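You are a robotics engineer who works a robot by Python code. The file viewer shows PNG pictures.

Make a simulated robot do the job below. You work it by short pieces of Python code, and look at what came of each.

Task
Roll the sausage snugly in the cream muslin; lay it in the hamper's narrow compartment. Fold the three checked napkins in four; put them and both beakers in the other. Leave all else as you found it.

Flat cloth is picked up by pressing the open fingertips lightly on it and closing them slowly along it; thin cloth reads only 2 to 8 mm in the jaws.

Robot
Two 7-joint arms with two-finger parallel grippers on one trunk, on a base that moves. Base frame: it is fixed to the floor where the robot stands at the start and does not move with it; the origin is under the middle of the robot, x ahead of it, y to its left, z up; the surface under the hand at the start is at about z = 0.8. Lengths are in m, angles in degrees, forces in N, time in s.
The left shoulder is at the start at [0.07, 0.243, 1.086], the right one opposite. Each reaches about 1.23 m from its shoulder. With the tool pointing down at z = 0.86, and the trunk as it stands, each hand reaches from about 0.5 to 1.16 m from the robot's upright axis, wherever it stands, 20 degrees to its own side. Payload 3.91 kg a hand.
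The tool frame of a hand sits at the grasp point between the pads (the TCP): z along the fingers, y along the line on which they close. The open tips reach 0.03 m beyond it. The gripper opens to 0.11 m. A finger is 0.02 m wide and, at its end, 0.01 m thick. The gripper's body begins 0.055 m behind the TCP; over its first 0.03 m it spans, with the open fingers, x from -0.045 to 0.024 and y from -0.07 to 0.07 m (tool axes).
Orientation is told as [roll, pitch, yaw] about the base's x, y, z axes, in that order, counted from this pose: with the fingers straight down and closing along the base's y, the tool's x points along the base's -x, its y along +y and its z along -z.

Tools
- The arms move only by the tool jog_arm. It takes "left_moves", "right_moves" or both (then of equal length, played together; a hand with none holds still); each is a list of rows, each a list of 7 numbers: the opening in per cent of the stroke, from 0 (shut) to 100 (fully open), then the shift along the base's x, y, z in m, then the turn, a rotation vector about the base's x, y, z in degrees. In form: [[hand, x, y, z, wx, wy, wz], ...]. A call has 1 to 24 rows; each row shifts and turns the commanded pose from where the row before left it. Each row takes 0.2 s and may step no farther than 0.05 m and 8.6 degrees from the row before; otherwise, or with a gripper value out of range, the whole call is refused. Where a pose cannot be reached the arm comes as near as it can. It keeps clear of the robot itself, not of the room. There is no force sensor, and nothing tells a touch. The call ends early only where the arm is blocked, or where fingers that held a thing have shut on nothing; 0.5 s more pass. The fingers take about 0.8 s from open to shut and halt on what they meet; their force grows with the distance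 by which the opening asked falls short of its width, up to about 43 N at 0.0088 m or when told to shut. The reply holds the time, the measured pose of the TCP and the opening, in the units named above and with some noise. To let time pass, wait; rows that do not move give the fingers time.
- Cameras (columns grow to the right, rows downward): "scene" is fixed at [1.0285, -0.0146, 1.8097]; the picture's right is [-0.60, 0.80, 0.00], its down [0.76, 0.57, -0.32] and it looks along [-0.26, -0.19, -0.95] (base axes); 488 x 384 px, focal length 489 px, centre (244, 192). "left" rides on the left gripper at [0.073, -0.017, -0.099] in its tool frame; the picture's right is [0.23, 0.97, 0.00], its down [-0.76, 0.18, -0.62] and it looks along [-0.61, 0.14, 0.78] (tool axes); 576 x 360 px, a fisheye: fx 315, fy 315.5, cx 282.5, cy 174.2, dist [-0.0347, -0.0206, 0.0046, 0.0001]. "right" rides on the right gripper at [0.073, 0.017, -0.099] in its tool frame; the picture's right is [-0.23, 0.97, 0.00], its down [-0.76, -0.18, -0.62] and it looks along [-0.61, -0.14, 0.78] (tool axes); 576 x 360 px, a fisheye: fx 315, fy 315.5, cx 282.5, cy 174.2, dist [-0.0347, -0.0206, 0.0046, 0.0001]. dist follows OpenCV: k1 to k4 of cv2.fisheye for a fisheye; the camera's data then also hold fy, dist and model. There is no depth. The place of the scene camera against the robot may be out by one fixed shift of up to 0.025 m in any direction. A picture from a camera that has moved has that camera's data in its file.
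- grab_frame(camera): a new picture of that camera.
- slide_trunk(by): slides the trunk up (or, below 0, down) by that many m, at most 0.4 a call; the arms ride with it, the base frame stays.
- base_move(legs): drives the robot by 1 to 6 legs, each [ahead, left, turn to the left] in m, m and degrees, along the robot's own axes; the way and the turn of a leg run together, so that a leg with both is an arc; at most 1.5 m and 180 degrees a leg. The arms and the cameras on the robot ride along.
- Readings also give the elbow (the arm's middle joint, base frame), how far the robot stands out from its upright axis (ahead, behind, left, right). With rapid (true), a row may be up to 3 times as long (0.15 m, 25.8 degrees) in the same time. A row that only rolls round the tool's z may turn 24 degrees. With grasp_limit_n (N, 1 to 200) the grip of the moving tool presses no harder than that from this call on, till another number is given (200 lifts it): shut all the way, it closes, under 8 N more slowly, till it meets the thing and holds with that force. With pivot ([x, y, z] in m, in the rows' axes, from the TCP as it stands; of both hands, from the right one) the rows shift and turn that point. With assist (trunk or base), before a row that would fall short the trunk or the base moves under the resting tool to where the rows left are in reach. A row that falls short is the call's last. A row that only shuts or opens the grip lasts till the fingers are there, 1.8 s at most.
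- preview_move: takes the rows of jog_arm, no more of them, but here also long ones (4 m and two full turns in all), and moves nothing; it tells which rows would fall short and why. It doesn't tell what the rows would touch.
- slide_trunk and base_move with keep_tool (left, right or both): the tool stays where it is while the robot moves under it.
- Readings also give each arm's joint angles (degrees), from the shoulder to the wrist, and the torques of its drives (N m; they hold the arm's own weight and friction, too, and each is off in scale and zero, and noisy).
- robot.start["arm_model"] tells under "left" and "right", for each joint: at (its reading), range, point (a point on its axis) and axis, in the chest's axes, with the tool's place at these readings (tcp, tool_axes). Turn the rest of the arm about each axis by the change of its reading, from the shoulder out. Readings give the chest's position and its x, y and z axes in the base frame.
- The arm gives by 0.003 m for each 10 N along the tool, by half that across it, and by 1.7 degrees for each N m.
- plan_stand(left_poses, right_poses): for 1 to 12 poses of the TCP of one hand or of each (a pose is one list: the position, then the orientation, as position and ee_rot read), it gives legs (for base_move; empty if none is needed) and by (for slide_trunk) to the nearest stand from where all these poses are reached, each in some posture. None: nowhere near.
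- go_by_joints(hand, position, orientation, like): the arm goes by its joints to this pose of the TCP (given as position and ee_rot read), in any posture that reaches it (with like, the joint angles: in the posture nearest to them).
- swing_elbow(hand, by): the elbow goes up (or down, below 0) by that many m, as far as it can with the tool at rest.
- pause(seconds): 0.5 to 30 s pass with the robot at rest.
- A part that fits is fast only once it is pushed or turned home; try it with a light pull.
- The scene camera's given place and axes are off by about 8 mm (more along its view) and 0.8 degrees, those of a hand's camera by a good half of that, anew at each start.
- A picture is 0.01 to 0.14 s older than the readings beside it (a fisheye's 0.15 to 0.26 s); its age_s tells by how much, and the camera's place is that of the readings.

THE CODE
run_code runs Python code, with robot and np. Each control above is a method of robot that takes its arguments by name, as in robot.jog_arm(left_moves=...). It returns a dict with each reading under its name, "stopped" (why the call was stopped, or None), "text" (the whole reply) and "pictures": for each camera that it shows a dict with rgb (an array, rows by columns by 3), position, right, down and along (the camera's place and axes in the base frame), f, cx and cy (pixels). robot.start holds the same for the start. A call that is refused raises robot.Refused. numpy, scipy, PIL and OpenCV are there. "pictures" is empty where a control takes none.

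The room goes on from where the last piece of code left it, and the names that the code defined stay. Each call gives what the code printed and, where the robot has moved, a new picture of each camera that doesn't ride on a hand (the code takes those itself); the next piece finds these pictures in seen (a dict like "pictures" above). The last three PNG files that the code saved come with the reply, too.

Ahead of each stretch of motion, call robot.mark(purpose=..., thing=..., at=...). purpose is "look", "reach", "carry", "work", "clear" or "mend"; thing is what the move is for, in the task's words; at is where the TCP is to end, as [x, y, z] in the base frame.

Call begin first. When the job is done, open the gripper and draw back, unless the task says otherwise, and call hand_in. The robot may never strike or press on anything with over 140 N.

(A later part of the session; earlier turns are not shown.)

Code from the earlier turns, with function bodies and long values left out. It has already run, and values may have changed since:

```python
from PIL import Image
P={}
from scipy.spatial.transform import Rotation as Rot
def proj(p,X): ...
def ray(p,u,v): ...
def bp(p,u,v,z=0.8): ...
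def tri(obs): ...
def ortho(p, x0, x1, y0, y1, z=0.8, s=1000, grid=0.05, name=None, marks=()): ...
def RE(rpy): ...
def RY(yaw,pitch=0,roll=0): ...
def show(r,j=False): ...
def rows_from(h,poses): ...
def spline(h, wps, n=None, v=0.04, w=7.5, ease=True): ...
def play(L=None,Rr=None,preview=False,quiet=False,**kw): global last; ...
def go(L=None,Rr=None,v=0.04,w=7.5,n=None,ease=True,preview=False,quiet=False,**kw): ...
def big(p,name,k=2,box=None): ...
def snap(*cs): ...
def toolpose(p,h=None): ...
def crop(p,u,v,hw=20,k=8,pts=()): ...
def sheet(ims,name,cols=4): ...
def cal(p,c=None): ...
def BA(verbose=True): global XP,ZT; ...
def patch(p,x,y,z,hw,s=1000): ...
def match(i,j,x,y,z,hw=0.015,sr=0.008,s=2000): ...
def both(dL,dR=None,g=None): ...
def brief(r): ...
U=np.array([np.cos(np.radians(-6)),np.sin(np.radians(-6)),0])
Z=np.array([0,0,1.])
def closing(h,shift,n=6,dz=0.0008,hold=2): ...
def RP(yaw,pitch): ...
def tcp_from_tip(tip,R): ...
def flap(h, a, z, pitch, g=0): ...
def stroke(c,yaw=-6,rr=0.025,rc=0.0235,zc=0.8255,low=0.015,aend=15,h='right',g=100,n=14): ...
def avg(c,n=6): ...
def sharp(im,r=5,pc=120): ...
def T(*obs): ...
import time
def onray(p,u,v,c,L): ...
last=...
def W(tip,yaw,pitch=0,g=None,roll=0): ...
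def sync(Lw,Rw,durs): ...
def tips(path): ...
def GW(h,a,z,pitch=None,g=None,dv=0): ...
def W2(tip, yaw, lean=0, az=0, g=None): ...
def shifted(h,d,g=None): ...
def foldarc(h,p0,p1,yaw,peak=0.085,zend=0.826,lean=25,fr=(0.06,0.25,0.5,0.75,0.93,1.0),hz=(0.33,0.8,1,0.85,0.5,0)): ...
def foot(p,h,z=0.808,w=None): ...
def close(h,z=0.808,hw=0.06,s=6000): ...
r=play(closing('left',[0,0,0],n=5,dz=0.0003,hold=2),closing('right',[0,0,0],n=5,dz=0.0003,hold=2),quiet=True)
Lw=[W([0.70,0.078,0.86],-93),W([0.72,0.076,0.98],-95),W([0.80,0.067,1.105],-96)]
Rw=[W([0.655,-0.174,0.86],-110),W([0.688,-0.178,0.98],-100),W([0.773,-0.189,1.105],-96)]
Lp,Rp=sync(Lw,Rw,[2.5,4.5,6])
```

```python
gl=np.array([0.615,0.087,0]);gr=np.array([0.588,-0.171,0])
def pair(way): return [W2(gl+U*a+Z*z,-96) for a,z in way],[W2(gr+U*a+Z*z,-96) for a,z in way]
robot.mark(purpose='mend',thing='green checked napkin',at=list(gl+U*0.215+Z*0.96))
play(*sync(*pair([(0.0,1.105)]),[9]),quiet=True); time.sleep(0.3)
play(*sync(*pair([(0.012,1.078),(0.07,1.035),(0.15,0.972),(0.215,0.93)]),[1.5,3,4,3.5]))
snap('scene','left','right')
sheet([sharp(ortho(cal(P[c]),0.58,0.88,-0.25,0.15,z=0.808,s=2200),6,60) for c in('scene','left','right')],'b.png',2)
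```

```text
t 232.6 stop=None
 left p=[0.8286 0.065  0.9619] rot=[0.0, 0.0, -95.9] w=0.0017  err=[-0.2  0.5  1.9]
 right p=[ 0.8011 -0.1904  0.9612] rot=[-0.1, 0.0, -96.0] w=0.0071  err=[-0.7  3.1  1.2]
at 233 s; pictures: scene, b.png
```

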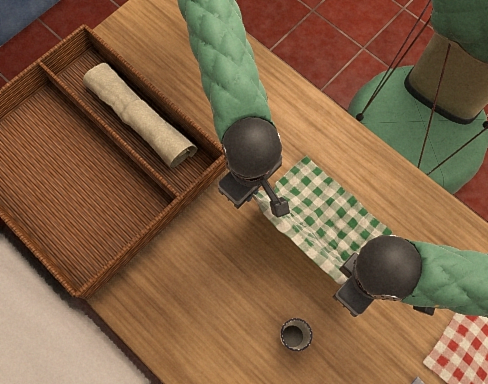

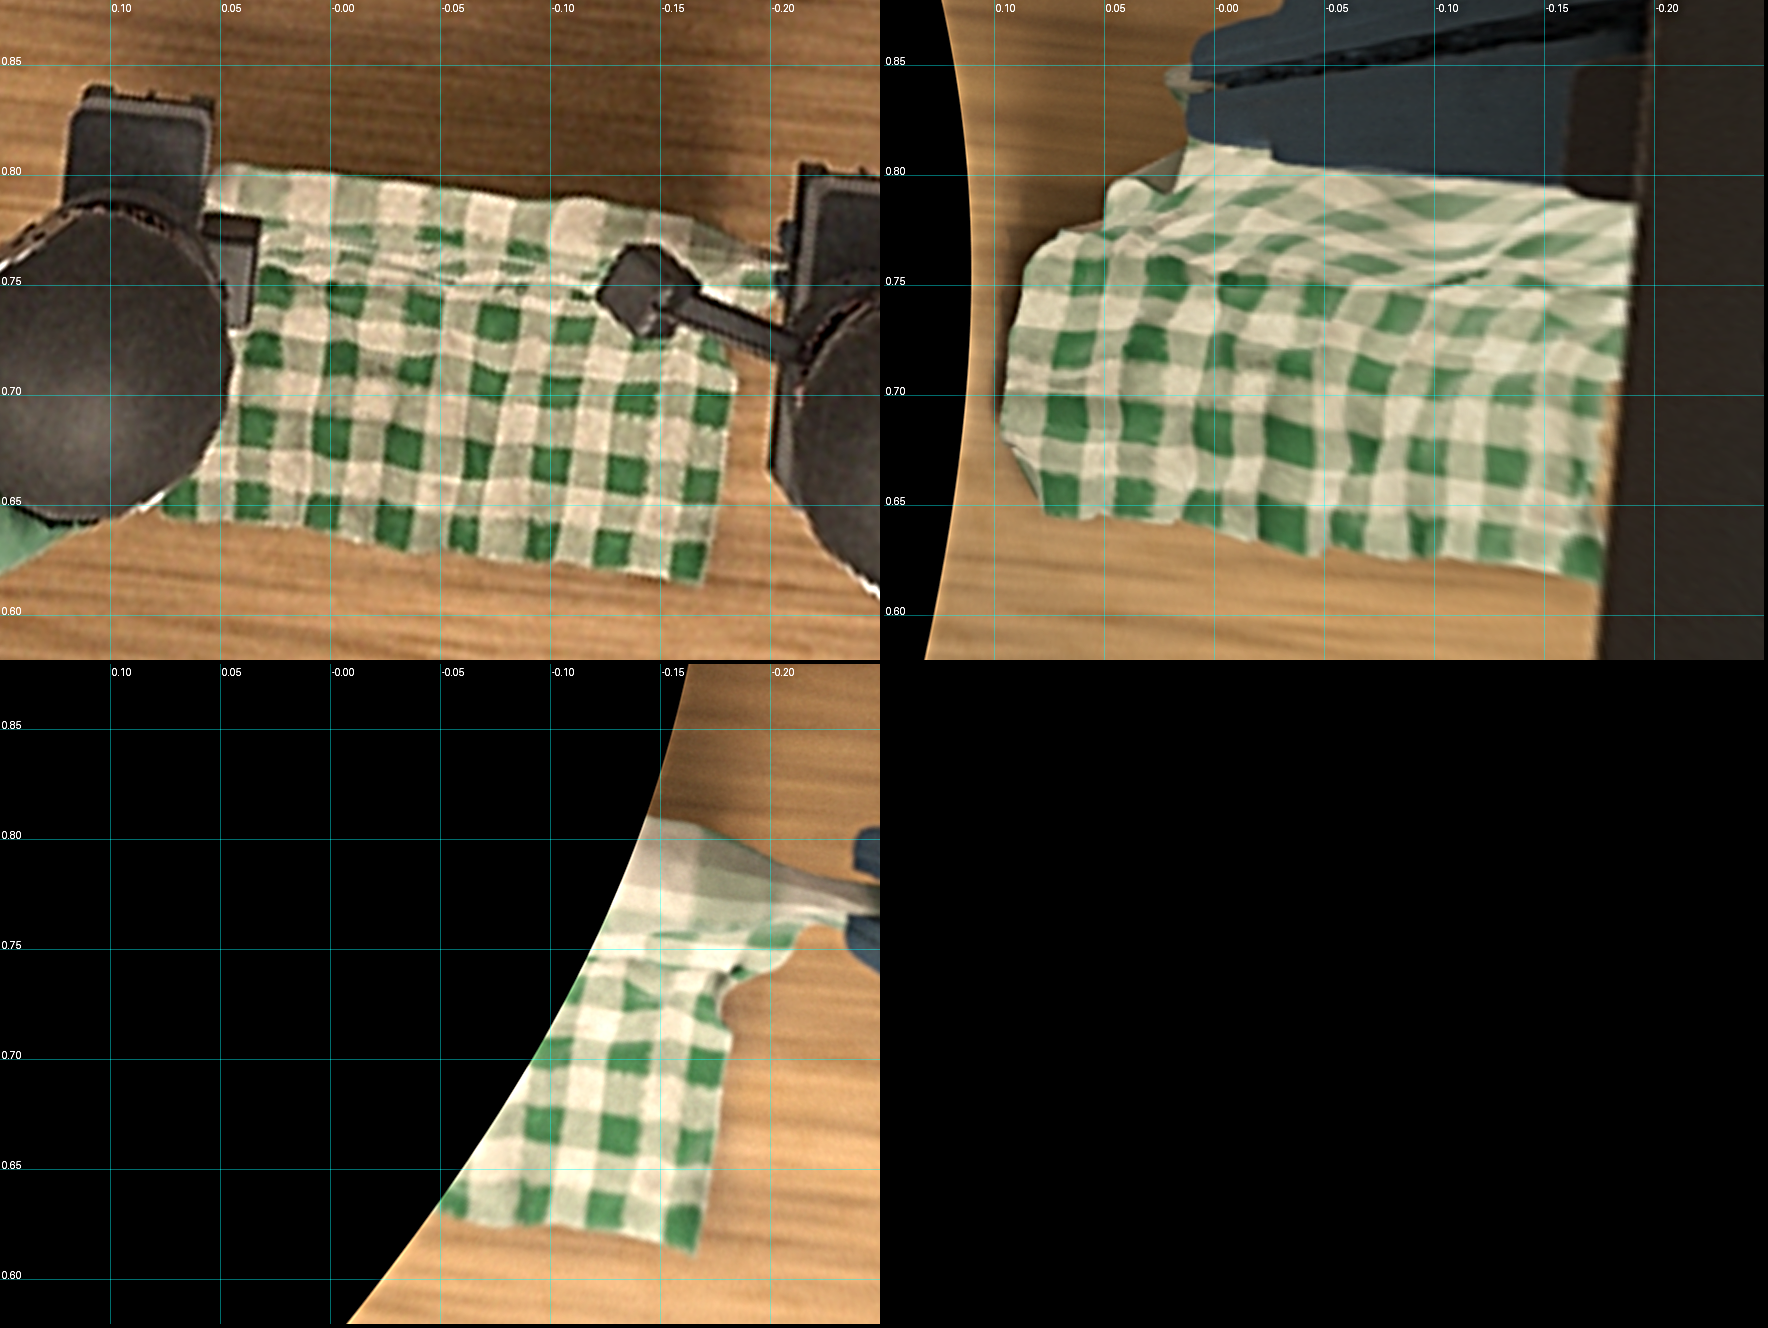

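```python
U2_=np.array([np.cos(np.radians(-7.5)),np.sin(np.radians(-7.5)),0])
eL=np.array([0.647,0.09,0])+U2_*0.030; eR=np.array([0.614,-0.163,0])+U2_*0.027
way=[(0.085,0.915,4),(0.035,0.878,14),(0.008,0.842,24),(0.0,0.821,30)]
Lp,Rp=sync([W2(eL+U2_*a+Z*z,-97,l,172.5) for a,z,l in way],[W2(eR+U2_*a+Z*z,-97,l,172.5) for a,z,l in way],[3,3,2.5,1.5])
robot.mark(purpose='work',thing='green checked napkin',at=list(Lp[-1][0]))
play(Lp,Rp)
snap('scene','left','right')
sheet([Image.fromarray(P[c]['rgb']).resize((864,540)) for c in('left','right')],'a.png')
sharp(ortho(cal(P['scene']),0.55,0.85,-0.25,0.15,z=0.812,s=2800),6,60).save('b.png')
```

```text
t 235.9 stop=None
 left p=[0.6613 0.088  0.8479] rot=[30.0, -0.1, -97.1] w=0.0017  err=[-0.6 -0.   0.9]
 right p=[ 0.6259 -0.1627  0.8482] rot=[29.8, -0.5, -97.0] w=0.0075  err=[0.  1.9 1.2]
at 236 s; pictures: scene, a.png, b.png
```

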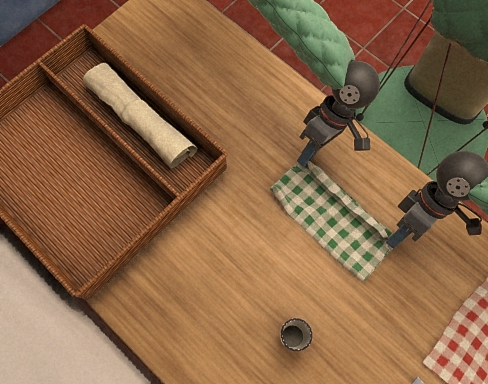

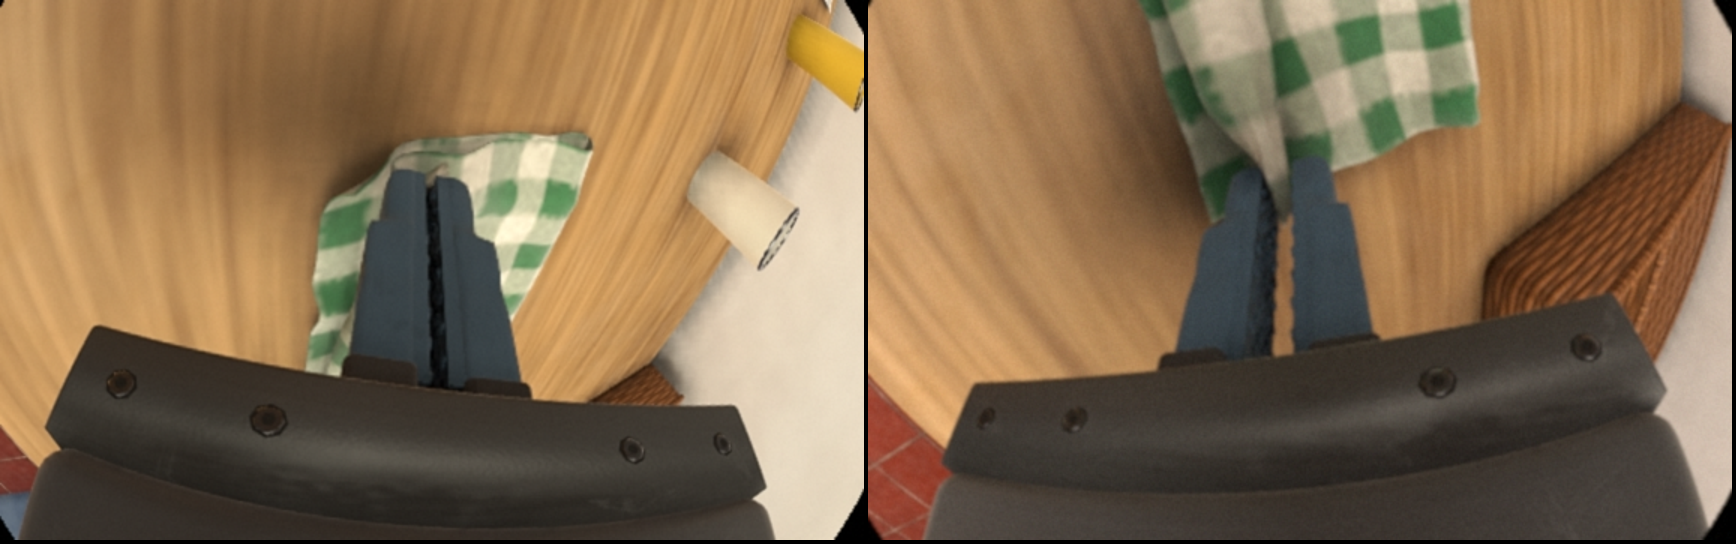

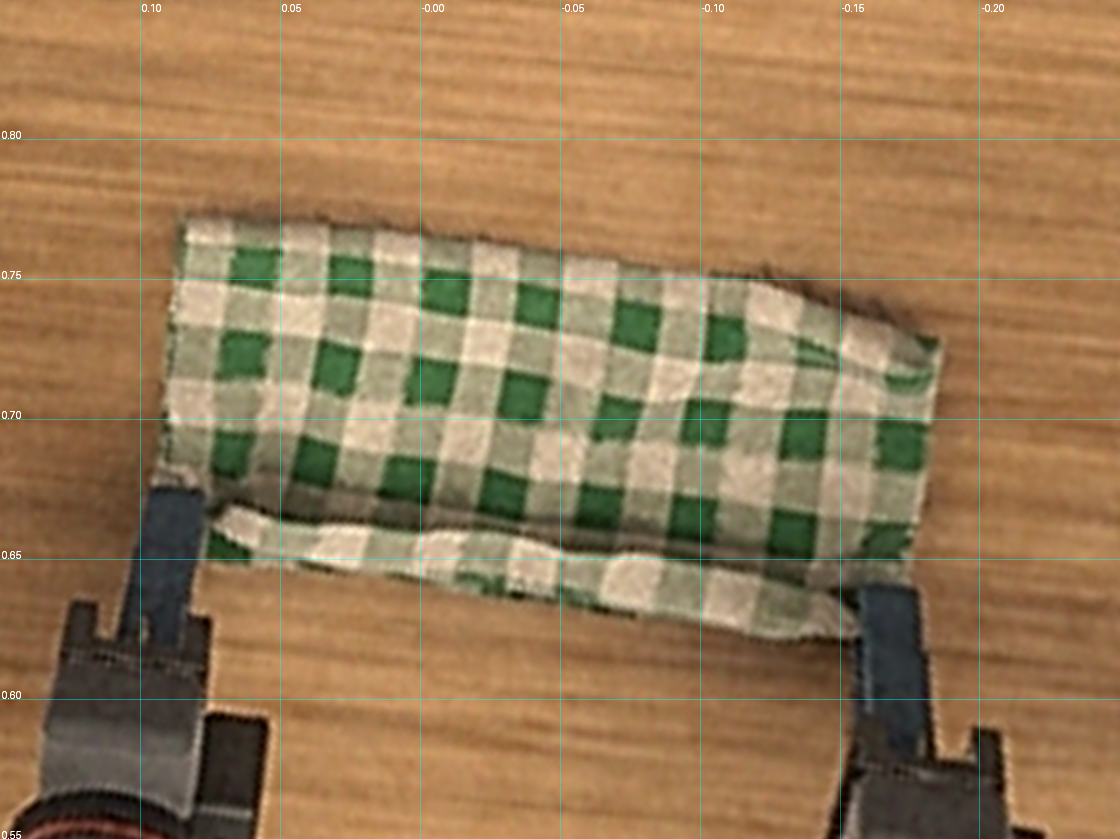

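```python
way=[(0.03,0.865,22),(0.07,0.895,12),(0.045,0.865,20),(0.024,0.835,28),(0.02,0.821,30)]
Lp,Rp=sync([W2(eL+U2_*a+Z*z,-97,l,172.5) for a,z,l in way],[W2(eR+U2_*(a-0.003)+Z*z,-97,l,172.5) for a,z,l in way],[2,2,2,2,1.2])
robot.mark(purpose='mend',thing='green checked napkin',at=list(Lp[-1][0]))
play(Lp,Rp)
snap('scene','left','right')
sheet([Image.fromarray(P[c]['rgb']).resize((864,540)) for c in('left','right')],'a.png')
sharp(ortho(cal(P['scene']),0.55,0.85,-0.25,0.15,z=0.812,s=2800),6,60).save('b.png')
```

```text
t 238.4 stop=None
 left p=[0.6814 0.0856 0.8481] rot=[30.0, -0.3, -97.4] w=0.0017  err=[-0.3  0.2  1.1]
 right p=[ 0.643  -0.1651  0.848 ] rot=[30.0, -0.4, -97.0] w=0.0075  err=[0.2 1.7 1. ]
at 238 s; pictures: scene, a.png, b.png
```

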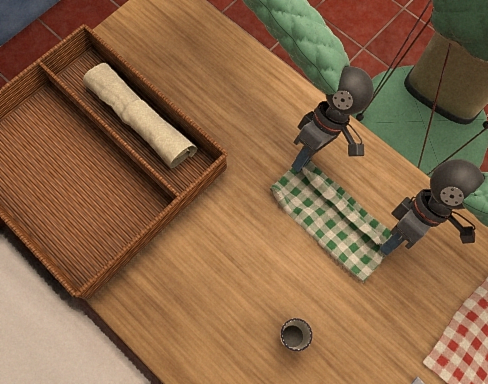

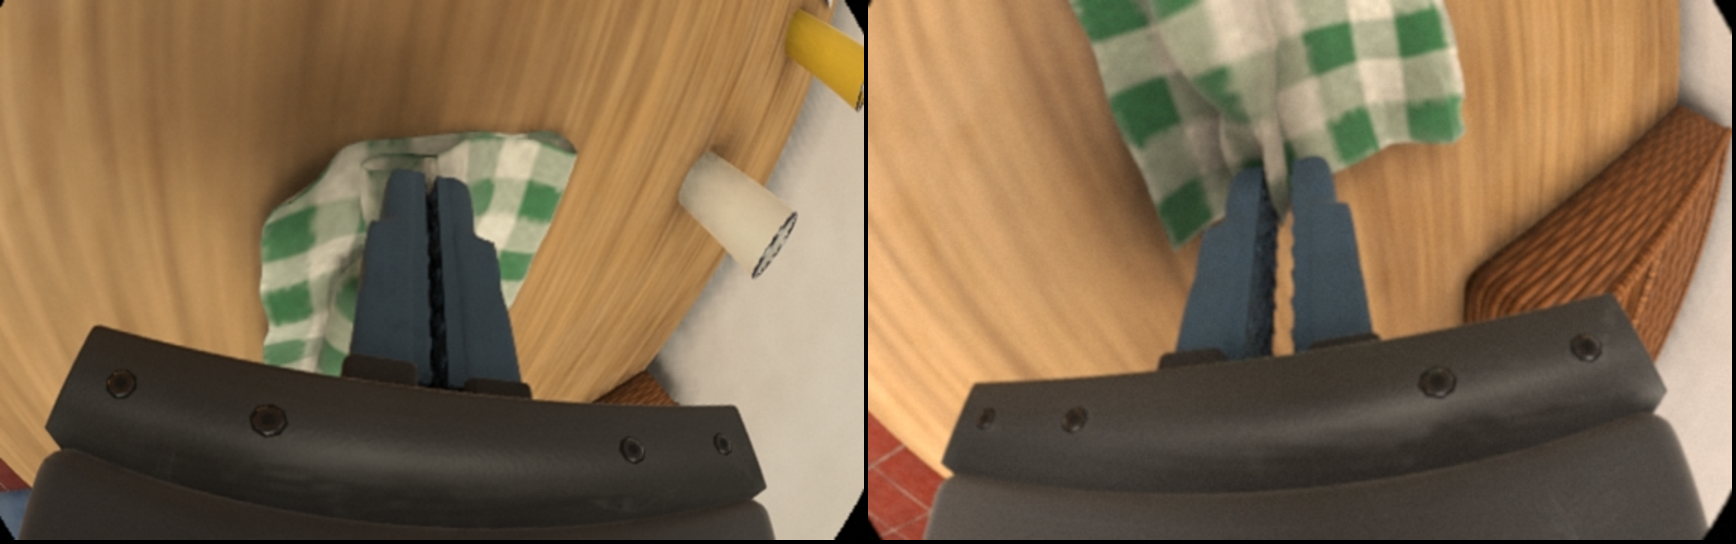

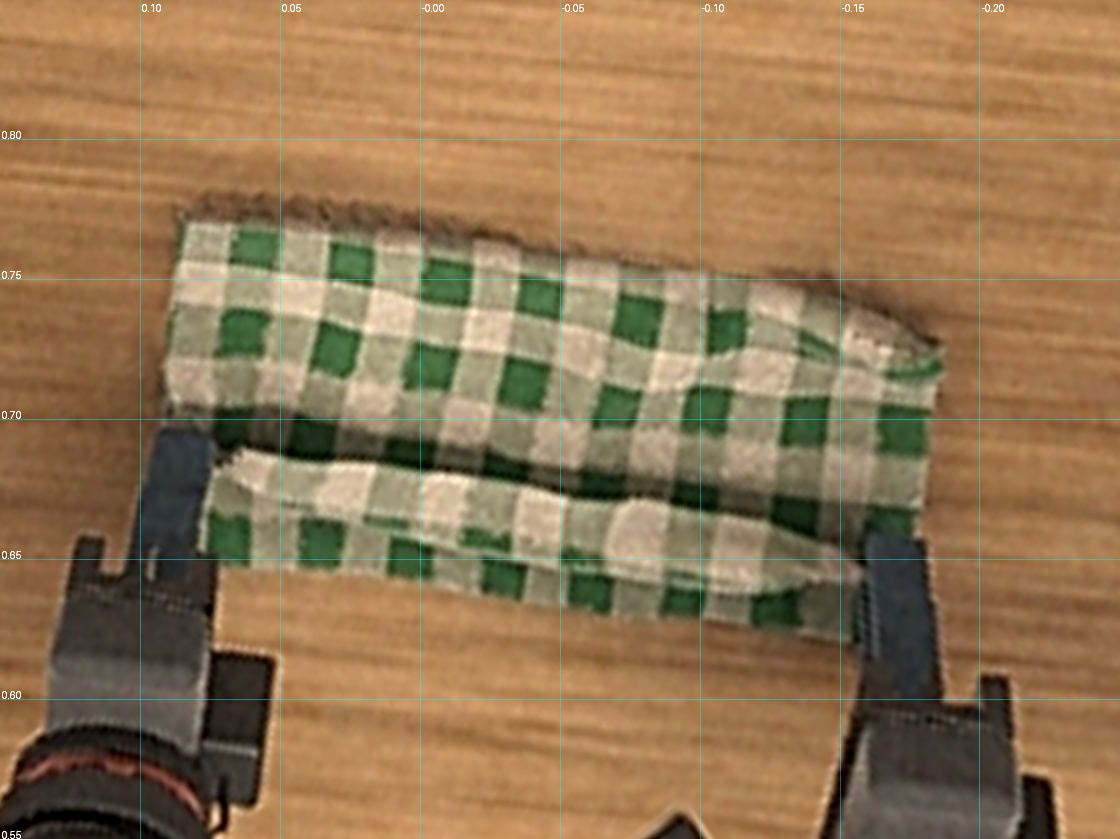

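```python
robot.mark(purpose='clear',thing='green checked napkin',at=[0.6,-0.16,0.9])
play([shifted('left',[0,0,0],22)],[shifted('right',[0,0,0],26)],quiet=True)
Lw=[shifted('left',-U2_*0.035+Z*0.006),(np.array([0.605,0.085,0.90]),RP(-92,0)*Rot.from_euler('x',15,degrees=True),30)]
Rw=[shifted('right',-U2_*0.035+Z*0.006),(np.array([0.58,-0.17,0.90]),RP(-100,0)*Rot.from_euler('x',15,degrees=True),30)]
play(*sync(Lw,Rw,[2,2.5]))
ps=avg('scene',3); sharp(ortho(cal(ps),0.55,0.85,-0.25,0.15,z=0.812,s=2800),6,60).save('b.png')
for ln,lf in((10,10),(15,15),(20,15),(20,20)):
    Lw=[W2([0.58,0.0,0.88],-40,ln,173),W2([0.62,-0.16,0.86],-7,ln,173),W2([0.628,-0.163,0.801],-7,ln,173),W2([0.64,-0.05,0.89],-7,ln,173),W2([0.655,0.06,0.825],-7,ln,173)]
    Rw=[W2([0.70,-0.2,0.9],-150,lf,-7),W2([0.72,-0.175,0.86],-187,lf,-7),W2([0.717,-0.175,0.801],-187,lf,-7),W2([0.73,-0.06,0.89],-187,lf,-7),W2([0.745,0.05,0.825],-187,lf,-7)]
    print(ln,lf,end=' '); play(*sync(Lw,Rw,[7,6,3,3,3]),preview=True)
```

```text
t 240.6 stop=None
 left p=[0.6045 0.0854 0.9016] rot=[15.2, 0.1, -92.1] w=0.0316  err=[-0.5  0.4  1.6]
 right p=[ 0.5794 -0.168   0.9018] rot=[15.0, -0.1, -100.1] w=0.0325  err=[-0.6  2.   1.8]
10 10 every row is in reach
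15 15 every row is in reach
20 15 every row is in reach
20 20 every row is in reach
at 241 s; pictures: scene, b.png
```

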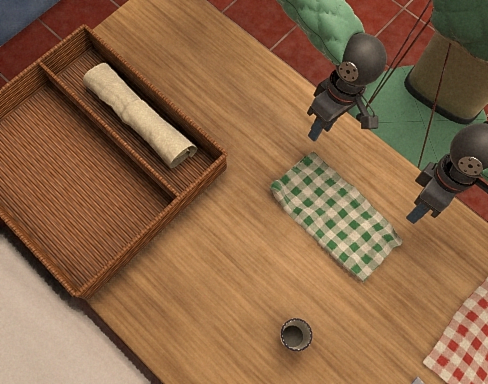

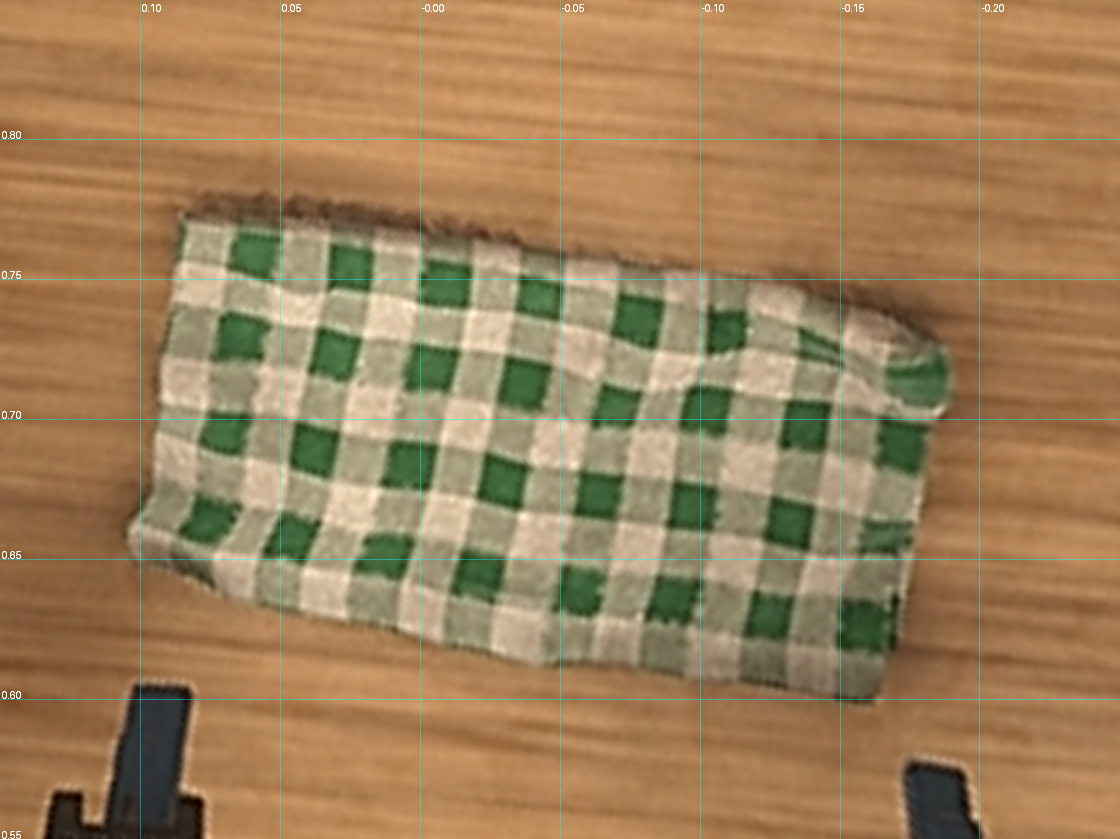

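```python
YA=-9.
Lw=[W2([0.585,-0.02,0.885],-50,12,171,33),W2([0.622,-0.16,0.845],YA,10,171,33)]
Rw=[W2([0.69,-0.21,0.895],-145,6,-9,33),W2([0.722,-0.175,0.848],YA-180,10,-9,34)]
Lp,Rp=sync(Lw,Rw,[6.8,6.3]); r=play(Lp,Rp,preview=True)
robot.mark(purpose='reach',thing='green checked napkin',at=list(Lw[-1][0]))
play(Lp,Rp); show(last,True)
def close(h,z=0.808,hw=0.06,s=6000):
    p=snap(h)[0]; t,M,w=toolpose(p); c=t+M[:,2]*0.03
    return sharp(ortho(cal(p),c[0]-hw,c[0]+hw,c[1]-hw,c[1]+hw,z=z,s=s,grid=0.01,marks=foot(p,h)),6,60)
sheet([close('left',0.812),close('right',0.815)],'a.png')
sheet([Image.fromarray(P[c]['rgb']).resize((864,540)) for c in('left','right')],'b.png')
```

```text
every row is in reach
t 244.5 stop=None
 left p=[ 0.6163 -0.159   0.876 ] rot=[0.0, -10.1, -9.1] w=0.0347  err=[-0.6  0.2  1.5]
 right p=[ 0.7271 -0.1746  0.8789] rot=[0.0, -10.3, 171.1] w=0.0384  err=[-0.   1.2  1.4]
t 244.5 stop=None
 left p=[ 0.6163 -0.159   0.876 ] rot=[0.0, -10.1, -9.1] w=0.0347  err=[-0.6  0.2  1.5]
   q=[87.2, 15.2, -89.0, 112.8, 76.9, -90.9, 88.2] tq=[48.33, -3.04, 32.6, -1.56, -0.72, 0.24, 0.64] el=[0.601, 0.348, 1.06]
 right p=[ 0.7271 -0.1746  0.8789] rot=[0.0, -10.3, 171.1] w=0.0384  err=[-0.   1.2  1.4]
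   q=[112.9, 40.0, -121.4, 106.5, -67.8, 73.9, 65.5] tq=[40.27, -6.73, 17.74, -4.77, 0.2, 0.3, -0.24] el=[0.478, -0.566, 1.237]
at 245 s; pictures: scene, a.png, b.png
```

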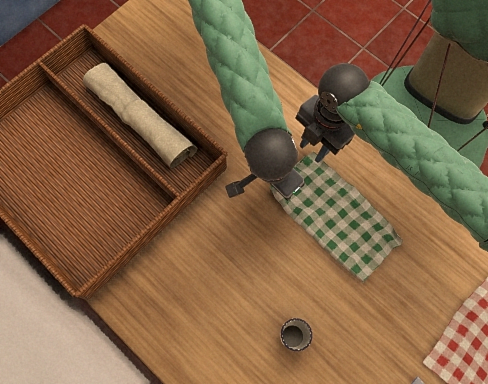

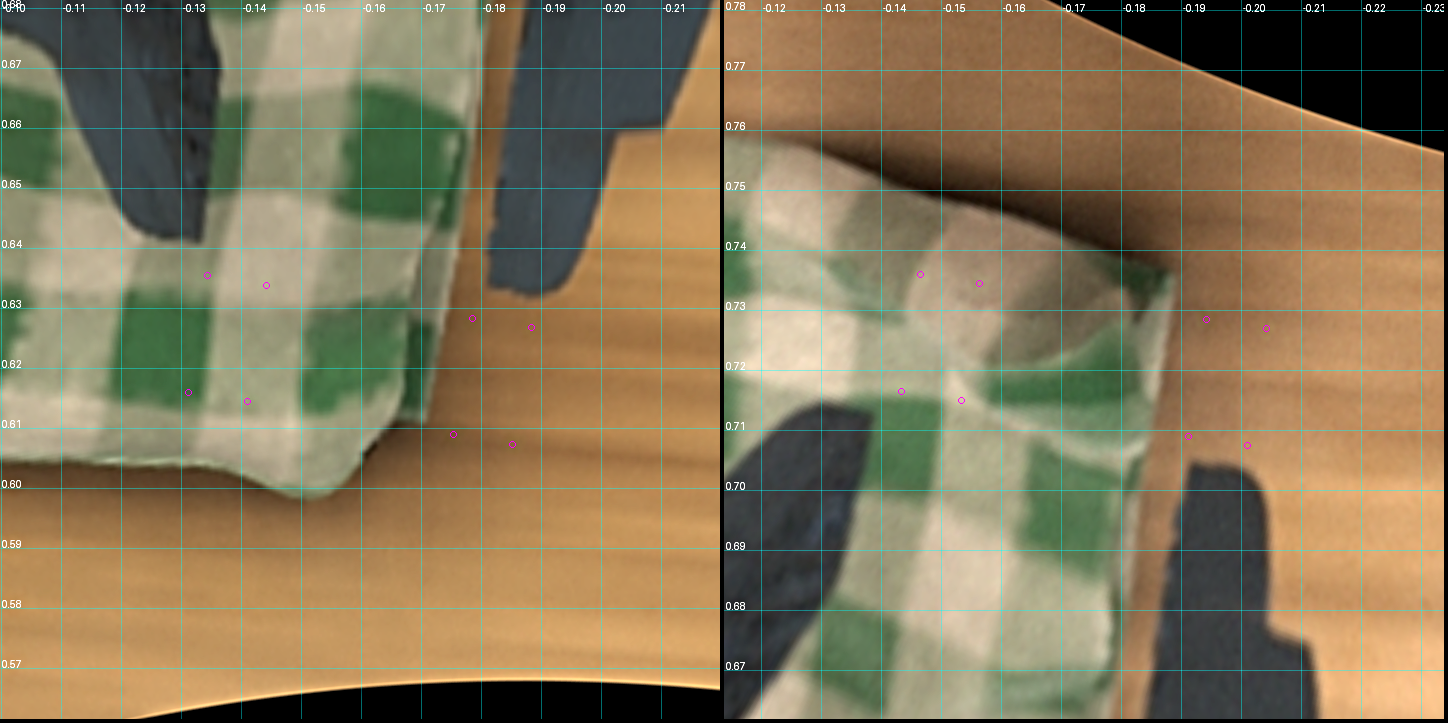

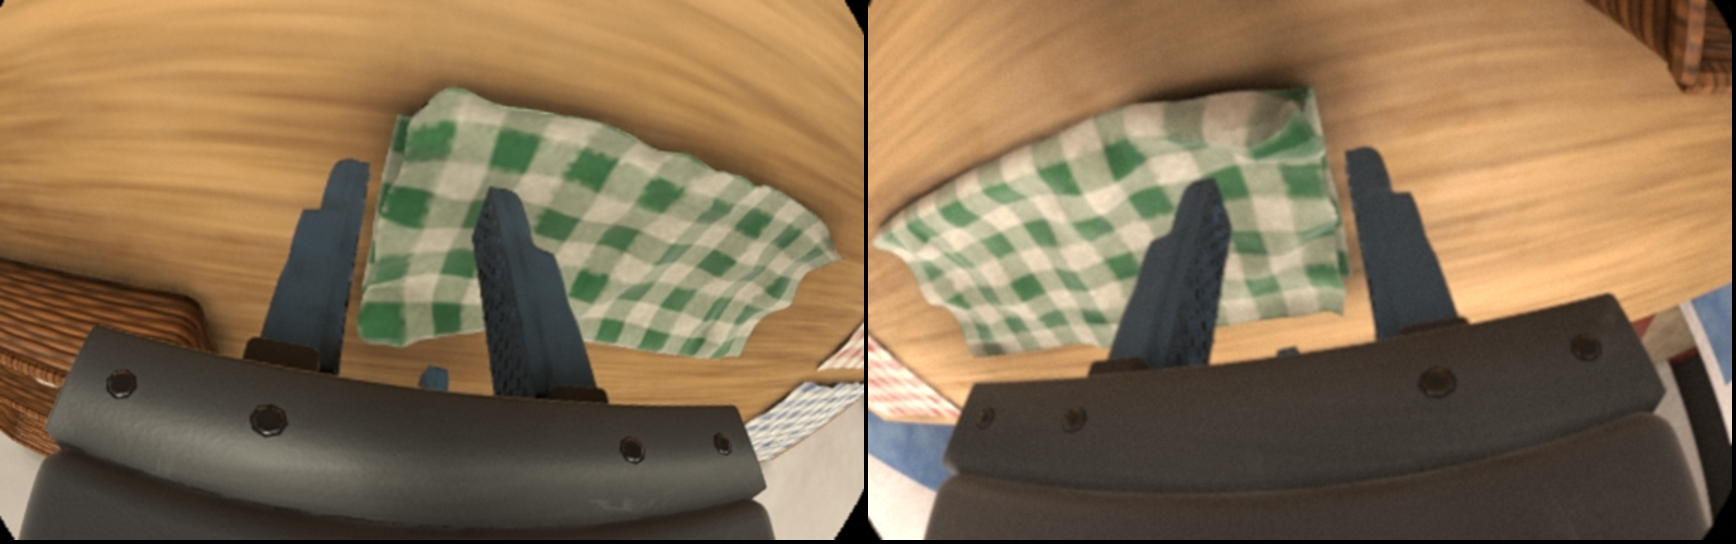

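```python
V9=np.array([np.sin(np.radians(9)),np.cos(np.radians(9)),0]); U9=np.array([V9[1],-V9[0],0])
pL=np.array([0.6275,-0.1615,0]); pR=np.array([0.721,-0.1775,0])
go(L=[W2(pL+Z*0.80,YA,10,171)],Rr=[W2(pR+Z*0.80,YA-180,10,-9)],n=4,quiet=True); brief(last)
robot.mark(purpose='work',thing='green checked napkin',at=list(pL+V9*0.23+Z*0.85))
r=play(closing('left',V9*0.016,n=6,dz=0.0003,hold=2),closing('right',V9*0.017,n=6,dz=0.0003,hold=2),quiet=True); brief(r)
pL=pL+V9*0.016; pR=pR+V9*0.017
def W3(tip,yaw,lx,ly,g=None,u=None):
    # lean lx toward +u, ly toward +v (degrees)
    u=U9 if u is None else u; v=np.array([-u[1],u[0],0])
    R=Rot.from_rotvec(-u*np.radians(ly))*Rot.from_rotvec(v*np.radians(lx))*RP(yaw,0); return (tcp_from_tip(tip,R),R,g)
way=[(0.012,0.835,1),(0.05,0.872,6)]
play(*sync([W3(pL+V9*a+Z*z,YA,-10,l) for a,z,l in way],[W3(pR+V9*a+Z*z,YA-180,10,l) for a,z,l in way],[2,2.3]))
snap('scene','left','right')
sheet([Image.fromarray(P[c]['rgb']).resize((864,540)) for c in('left','right')],'a.png')
big(P['scene'],'b.png',5,(240,110,440,300))
```

```text
l z=0.8325 e=[-0.5 -0.2  3. ] tq=[45.95, -3.46, 30.22, -1.07] w=0.0347 | r z=0.8324 e=[0.1 1.3 2.9] tq=[38.08, -5.47, 15.1, -2.78] w=0.0384
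l z=0.8326 e=[-0.3 -1.1  2.8] tq=[45.3, -2.57, 29.2, -0.37] w=0.0019 | r z=0.8324 e=[-0.4  1.3  2.6] tq=[38.04, -6.49, 14.85, -3.71] w=0.0027
t 249.7 stop=None
 left p=[ 0.6326 -0.0916  0.9033] rot=[-6.0, -10.2, -8.0] w=0.0019  err=[-0.6  0.8  1.9]
 right p=[ 0.7365 -0.1061  0.9028] rot=[6.1, -10.3, 170.1] w=0.0027  err=[-0.6  3.   1.4]
at 250 s; pictures: scene, a.png, b.png
```

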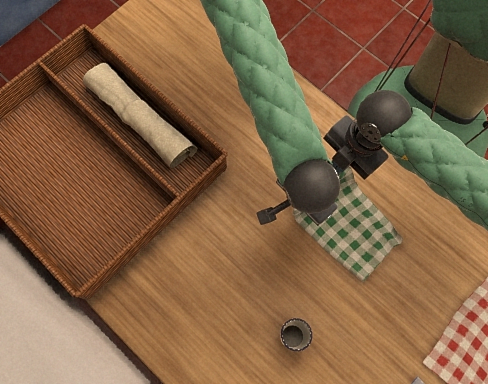

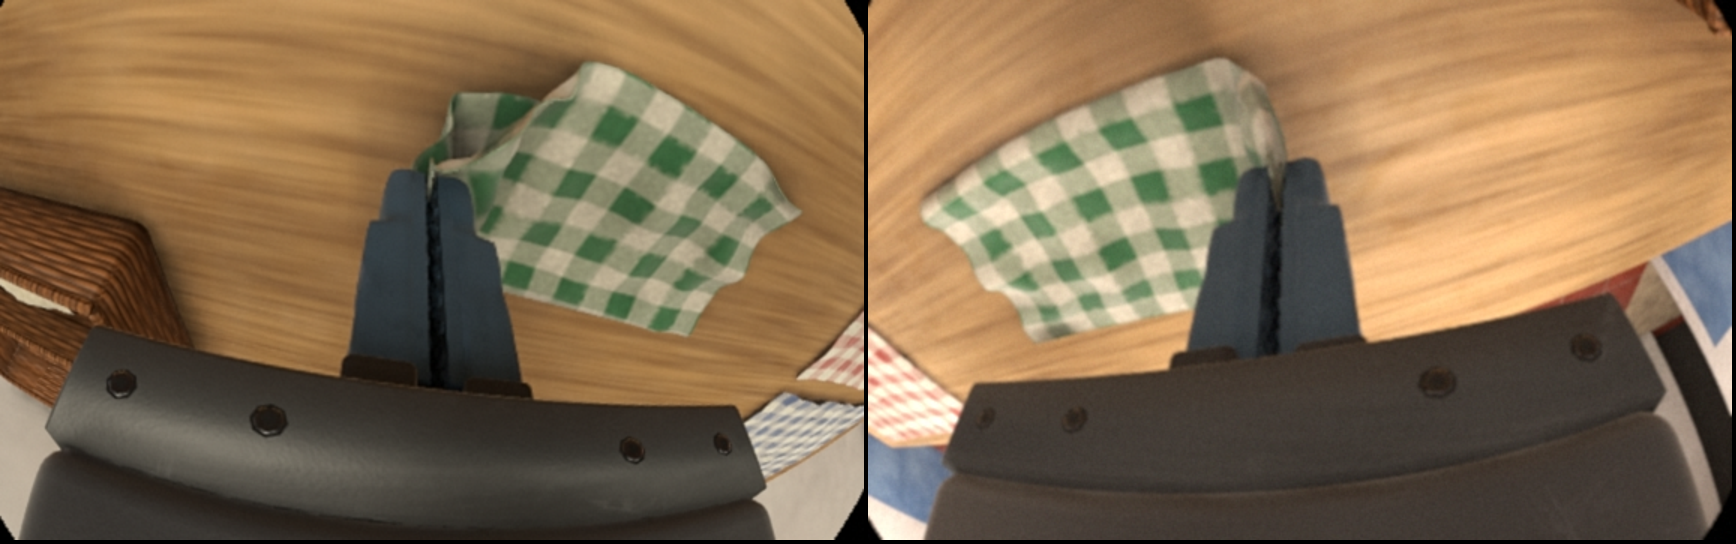

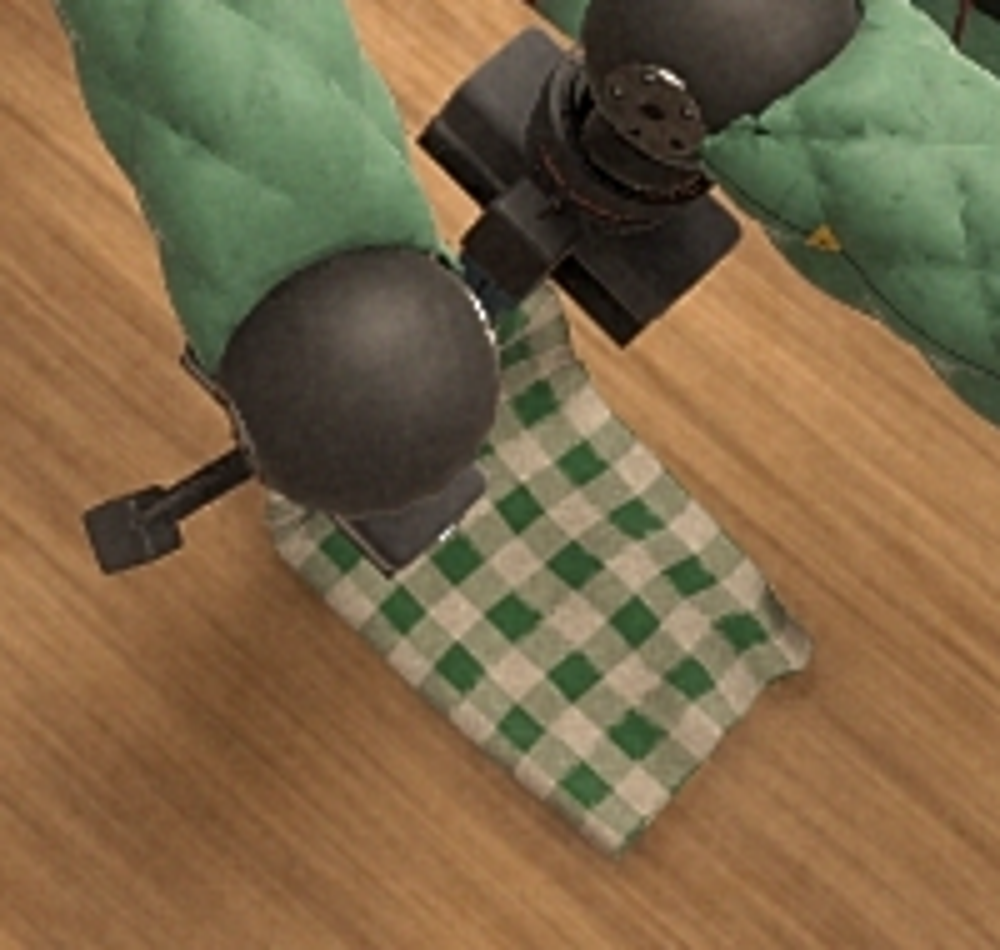

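```python
p=avg('left',4); print(bp(cal(p),301,63,0.808),bp(cal(p),340,70,0.808),proj(cal(p),[0.611,-0.171,0.806]))
sharp(crop(p,320,90,hw=70,k=7),7,60).point(lambda v:min(255,v*1.3)).save('a.png')
```

```text
[ 0.633  -0.0924  0.808 ] [ 0.6339 -0.0676  0.808 ] [181.8691  22.8952]
at 250 s; pictures: a.png
```

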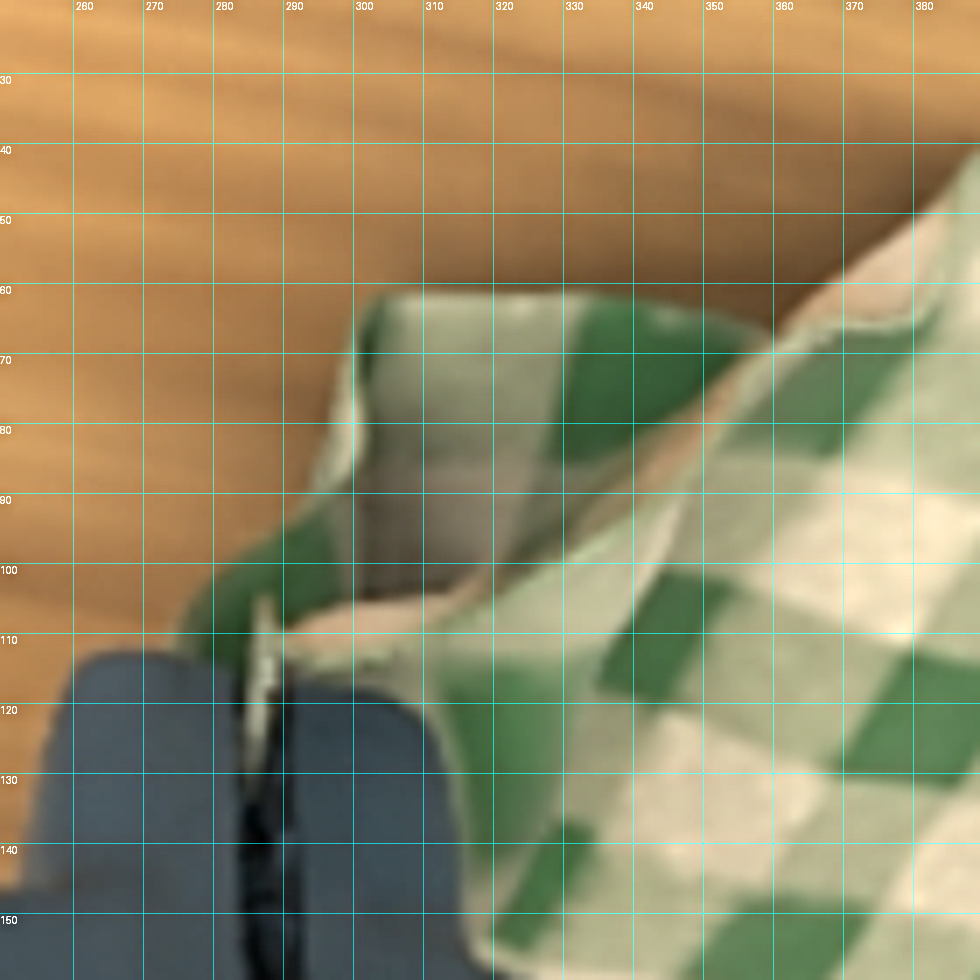

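```python
qL=np.array([0.658,0.053,0]); qR=np.array([0.750,0.040,0])
way=[(0.5,0.895,12),(0.75,0.882,19),(0.93,0.85,25),(1.0,0.826,28)]
Lp,Rp=sync([W3(pL+(qL-pL)*f+Z*z,YA+1.5*f,-10,l) for f,z,l in way],[W3(pR+(qR-pR)*f+Z*z,YA-180+1.5*f,10,l) for f,z,l in way],[2.4,2.4,2,1.4])
r=play(Lp,Rp,preview=True)
if 'every row' in r['text']:
    robot.mark(purpose='work',thing='green checked napkin',at=list(Lp[-1][0]))
    play(Lp,Rp)
    snap('scene','left','right')
    sheet([Image.fromarray(P[c]['rgb']).resize((864,540)) for c in('left','right')],'a.png')
    sheet([sharp(ortho(cal(P[c]),0.6,0.82,-0.09,0.14,z=0.815,s=2700),6,60) for c in('scene','left','right')],'b.png',3)
```

```text
every row is in reach
t 252.7 stop=None
 left p=[0.6541 0.0674 0.8534] rot=[-28.7, -8.2, -3.0] w=0.0020  err=[-0.9 -0.1  1.3]
 right p=[0.7573 0.055  0.8534] rot=[28.2, -9.6, 167.5] w=0.0026  err=[-0.   2.1  1.3]
at 253 s; pictures: scene, a.png, b.png
```

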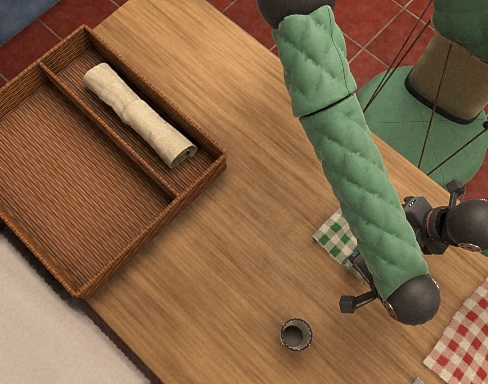

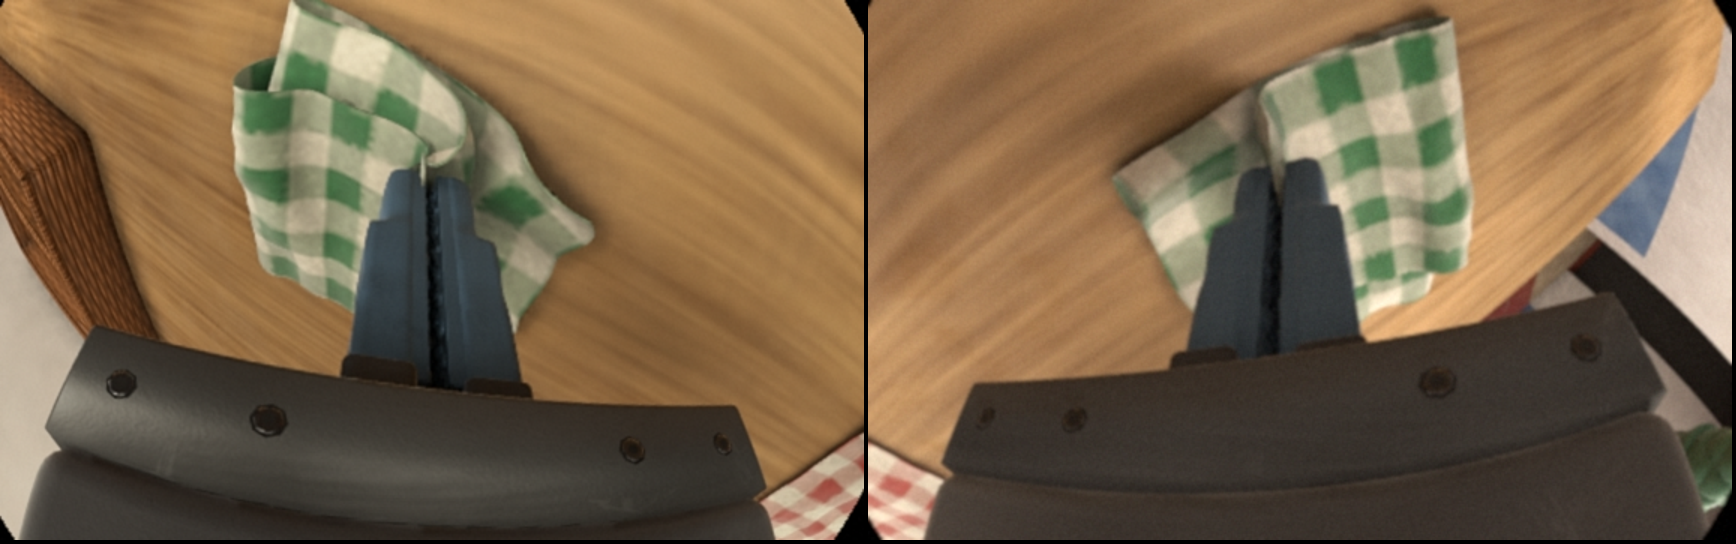

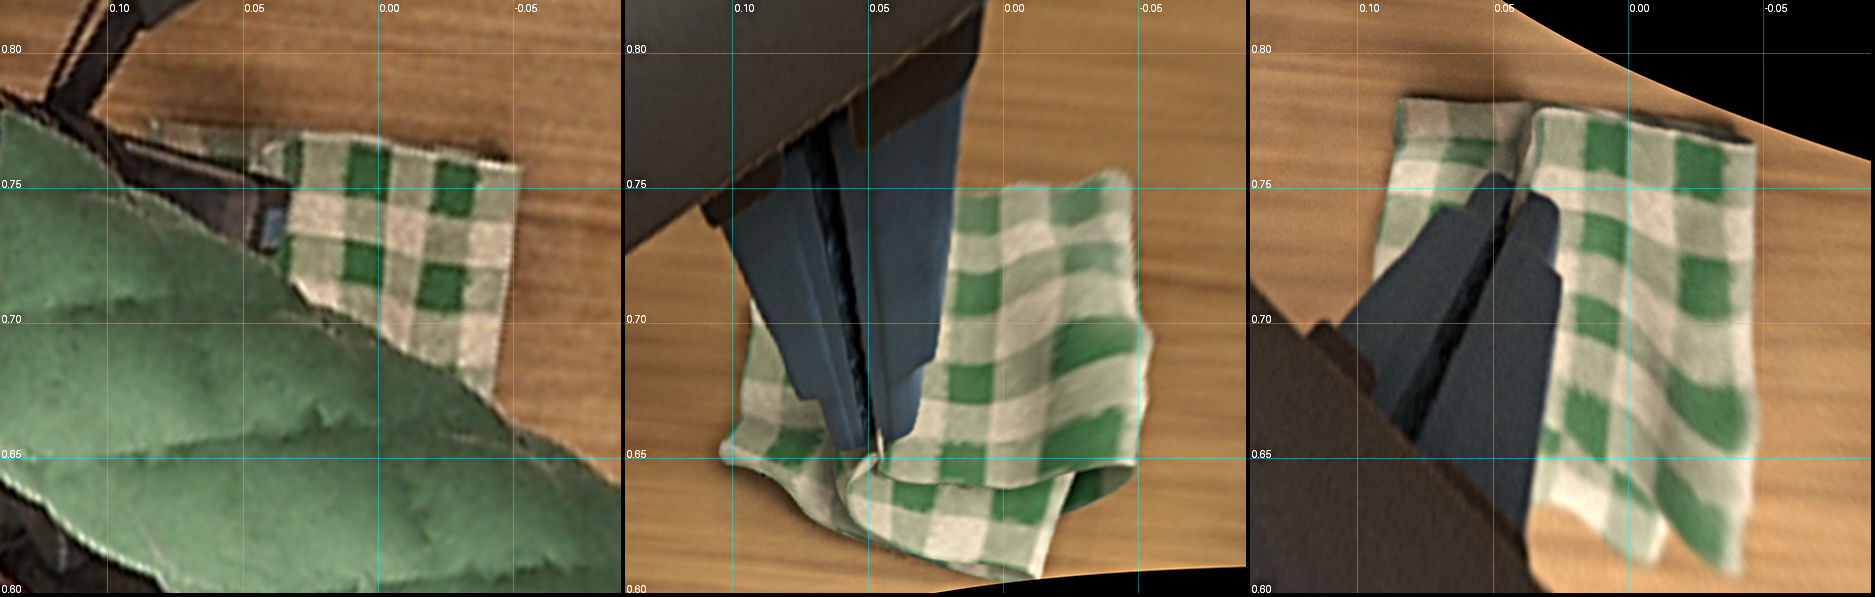

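```python
robot.mark(purpose='clear',thing='green checked napkin',at=[0.66,0.09,0.89])
play([shifted('left',[0,0,0],22)],[shifted('right',[0,0,0],22)],quiet=True)
Lw=[shifted('left',V9*0.035+Z*0.006),W3(qL+V9*0.045+Z*0.875,-8,-10,15,30),W3(np.array([0.64,-0.02,0.875]),-8,-10,0,45)]
Rw=[shifted('right',V9*0.035+Z*0.006),W3(qR+V9*0.045+Z*0.875,-188,10,15,30),W3(np.array([0.742,-0.033,0.875]),-188,10,0,45)]
play(*sync(Lw,Rw,[2,2.3,3.3]))
snap('scene','left','right')
sheet([Image.fromarray(P[c]['rgb']).resize((864,540)) for c in('left','right')],'a.png')
sheet([sharp(ortho(cal(P[c]),0.59,0.81,-0.09,0.14,z=0.818,s=2700),6,60) for c in('scene','left','right')],'b.png',3)
```

```text
t 256.8 stop=None
 left p=[ 0.6337 -0.0176  0.9059] rot=[-0.3, -10.1, -8.1] w=0.0479  err=[-1.2  1.6  1.4]
 right p=[ 0.7463 -0.0312  0.9055] rot=[-0.2, -10.1, 172.1] w=0.0507  err=[-0.8  2.6  1. ]
at 257 s; pictures: scene, a.png, b.png
```

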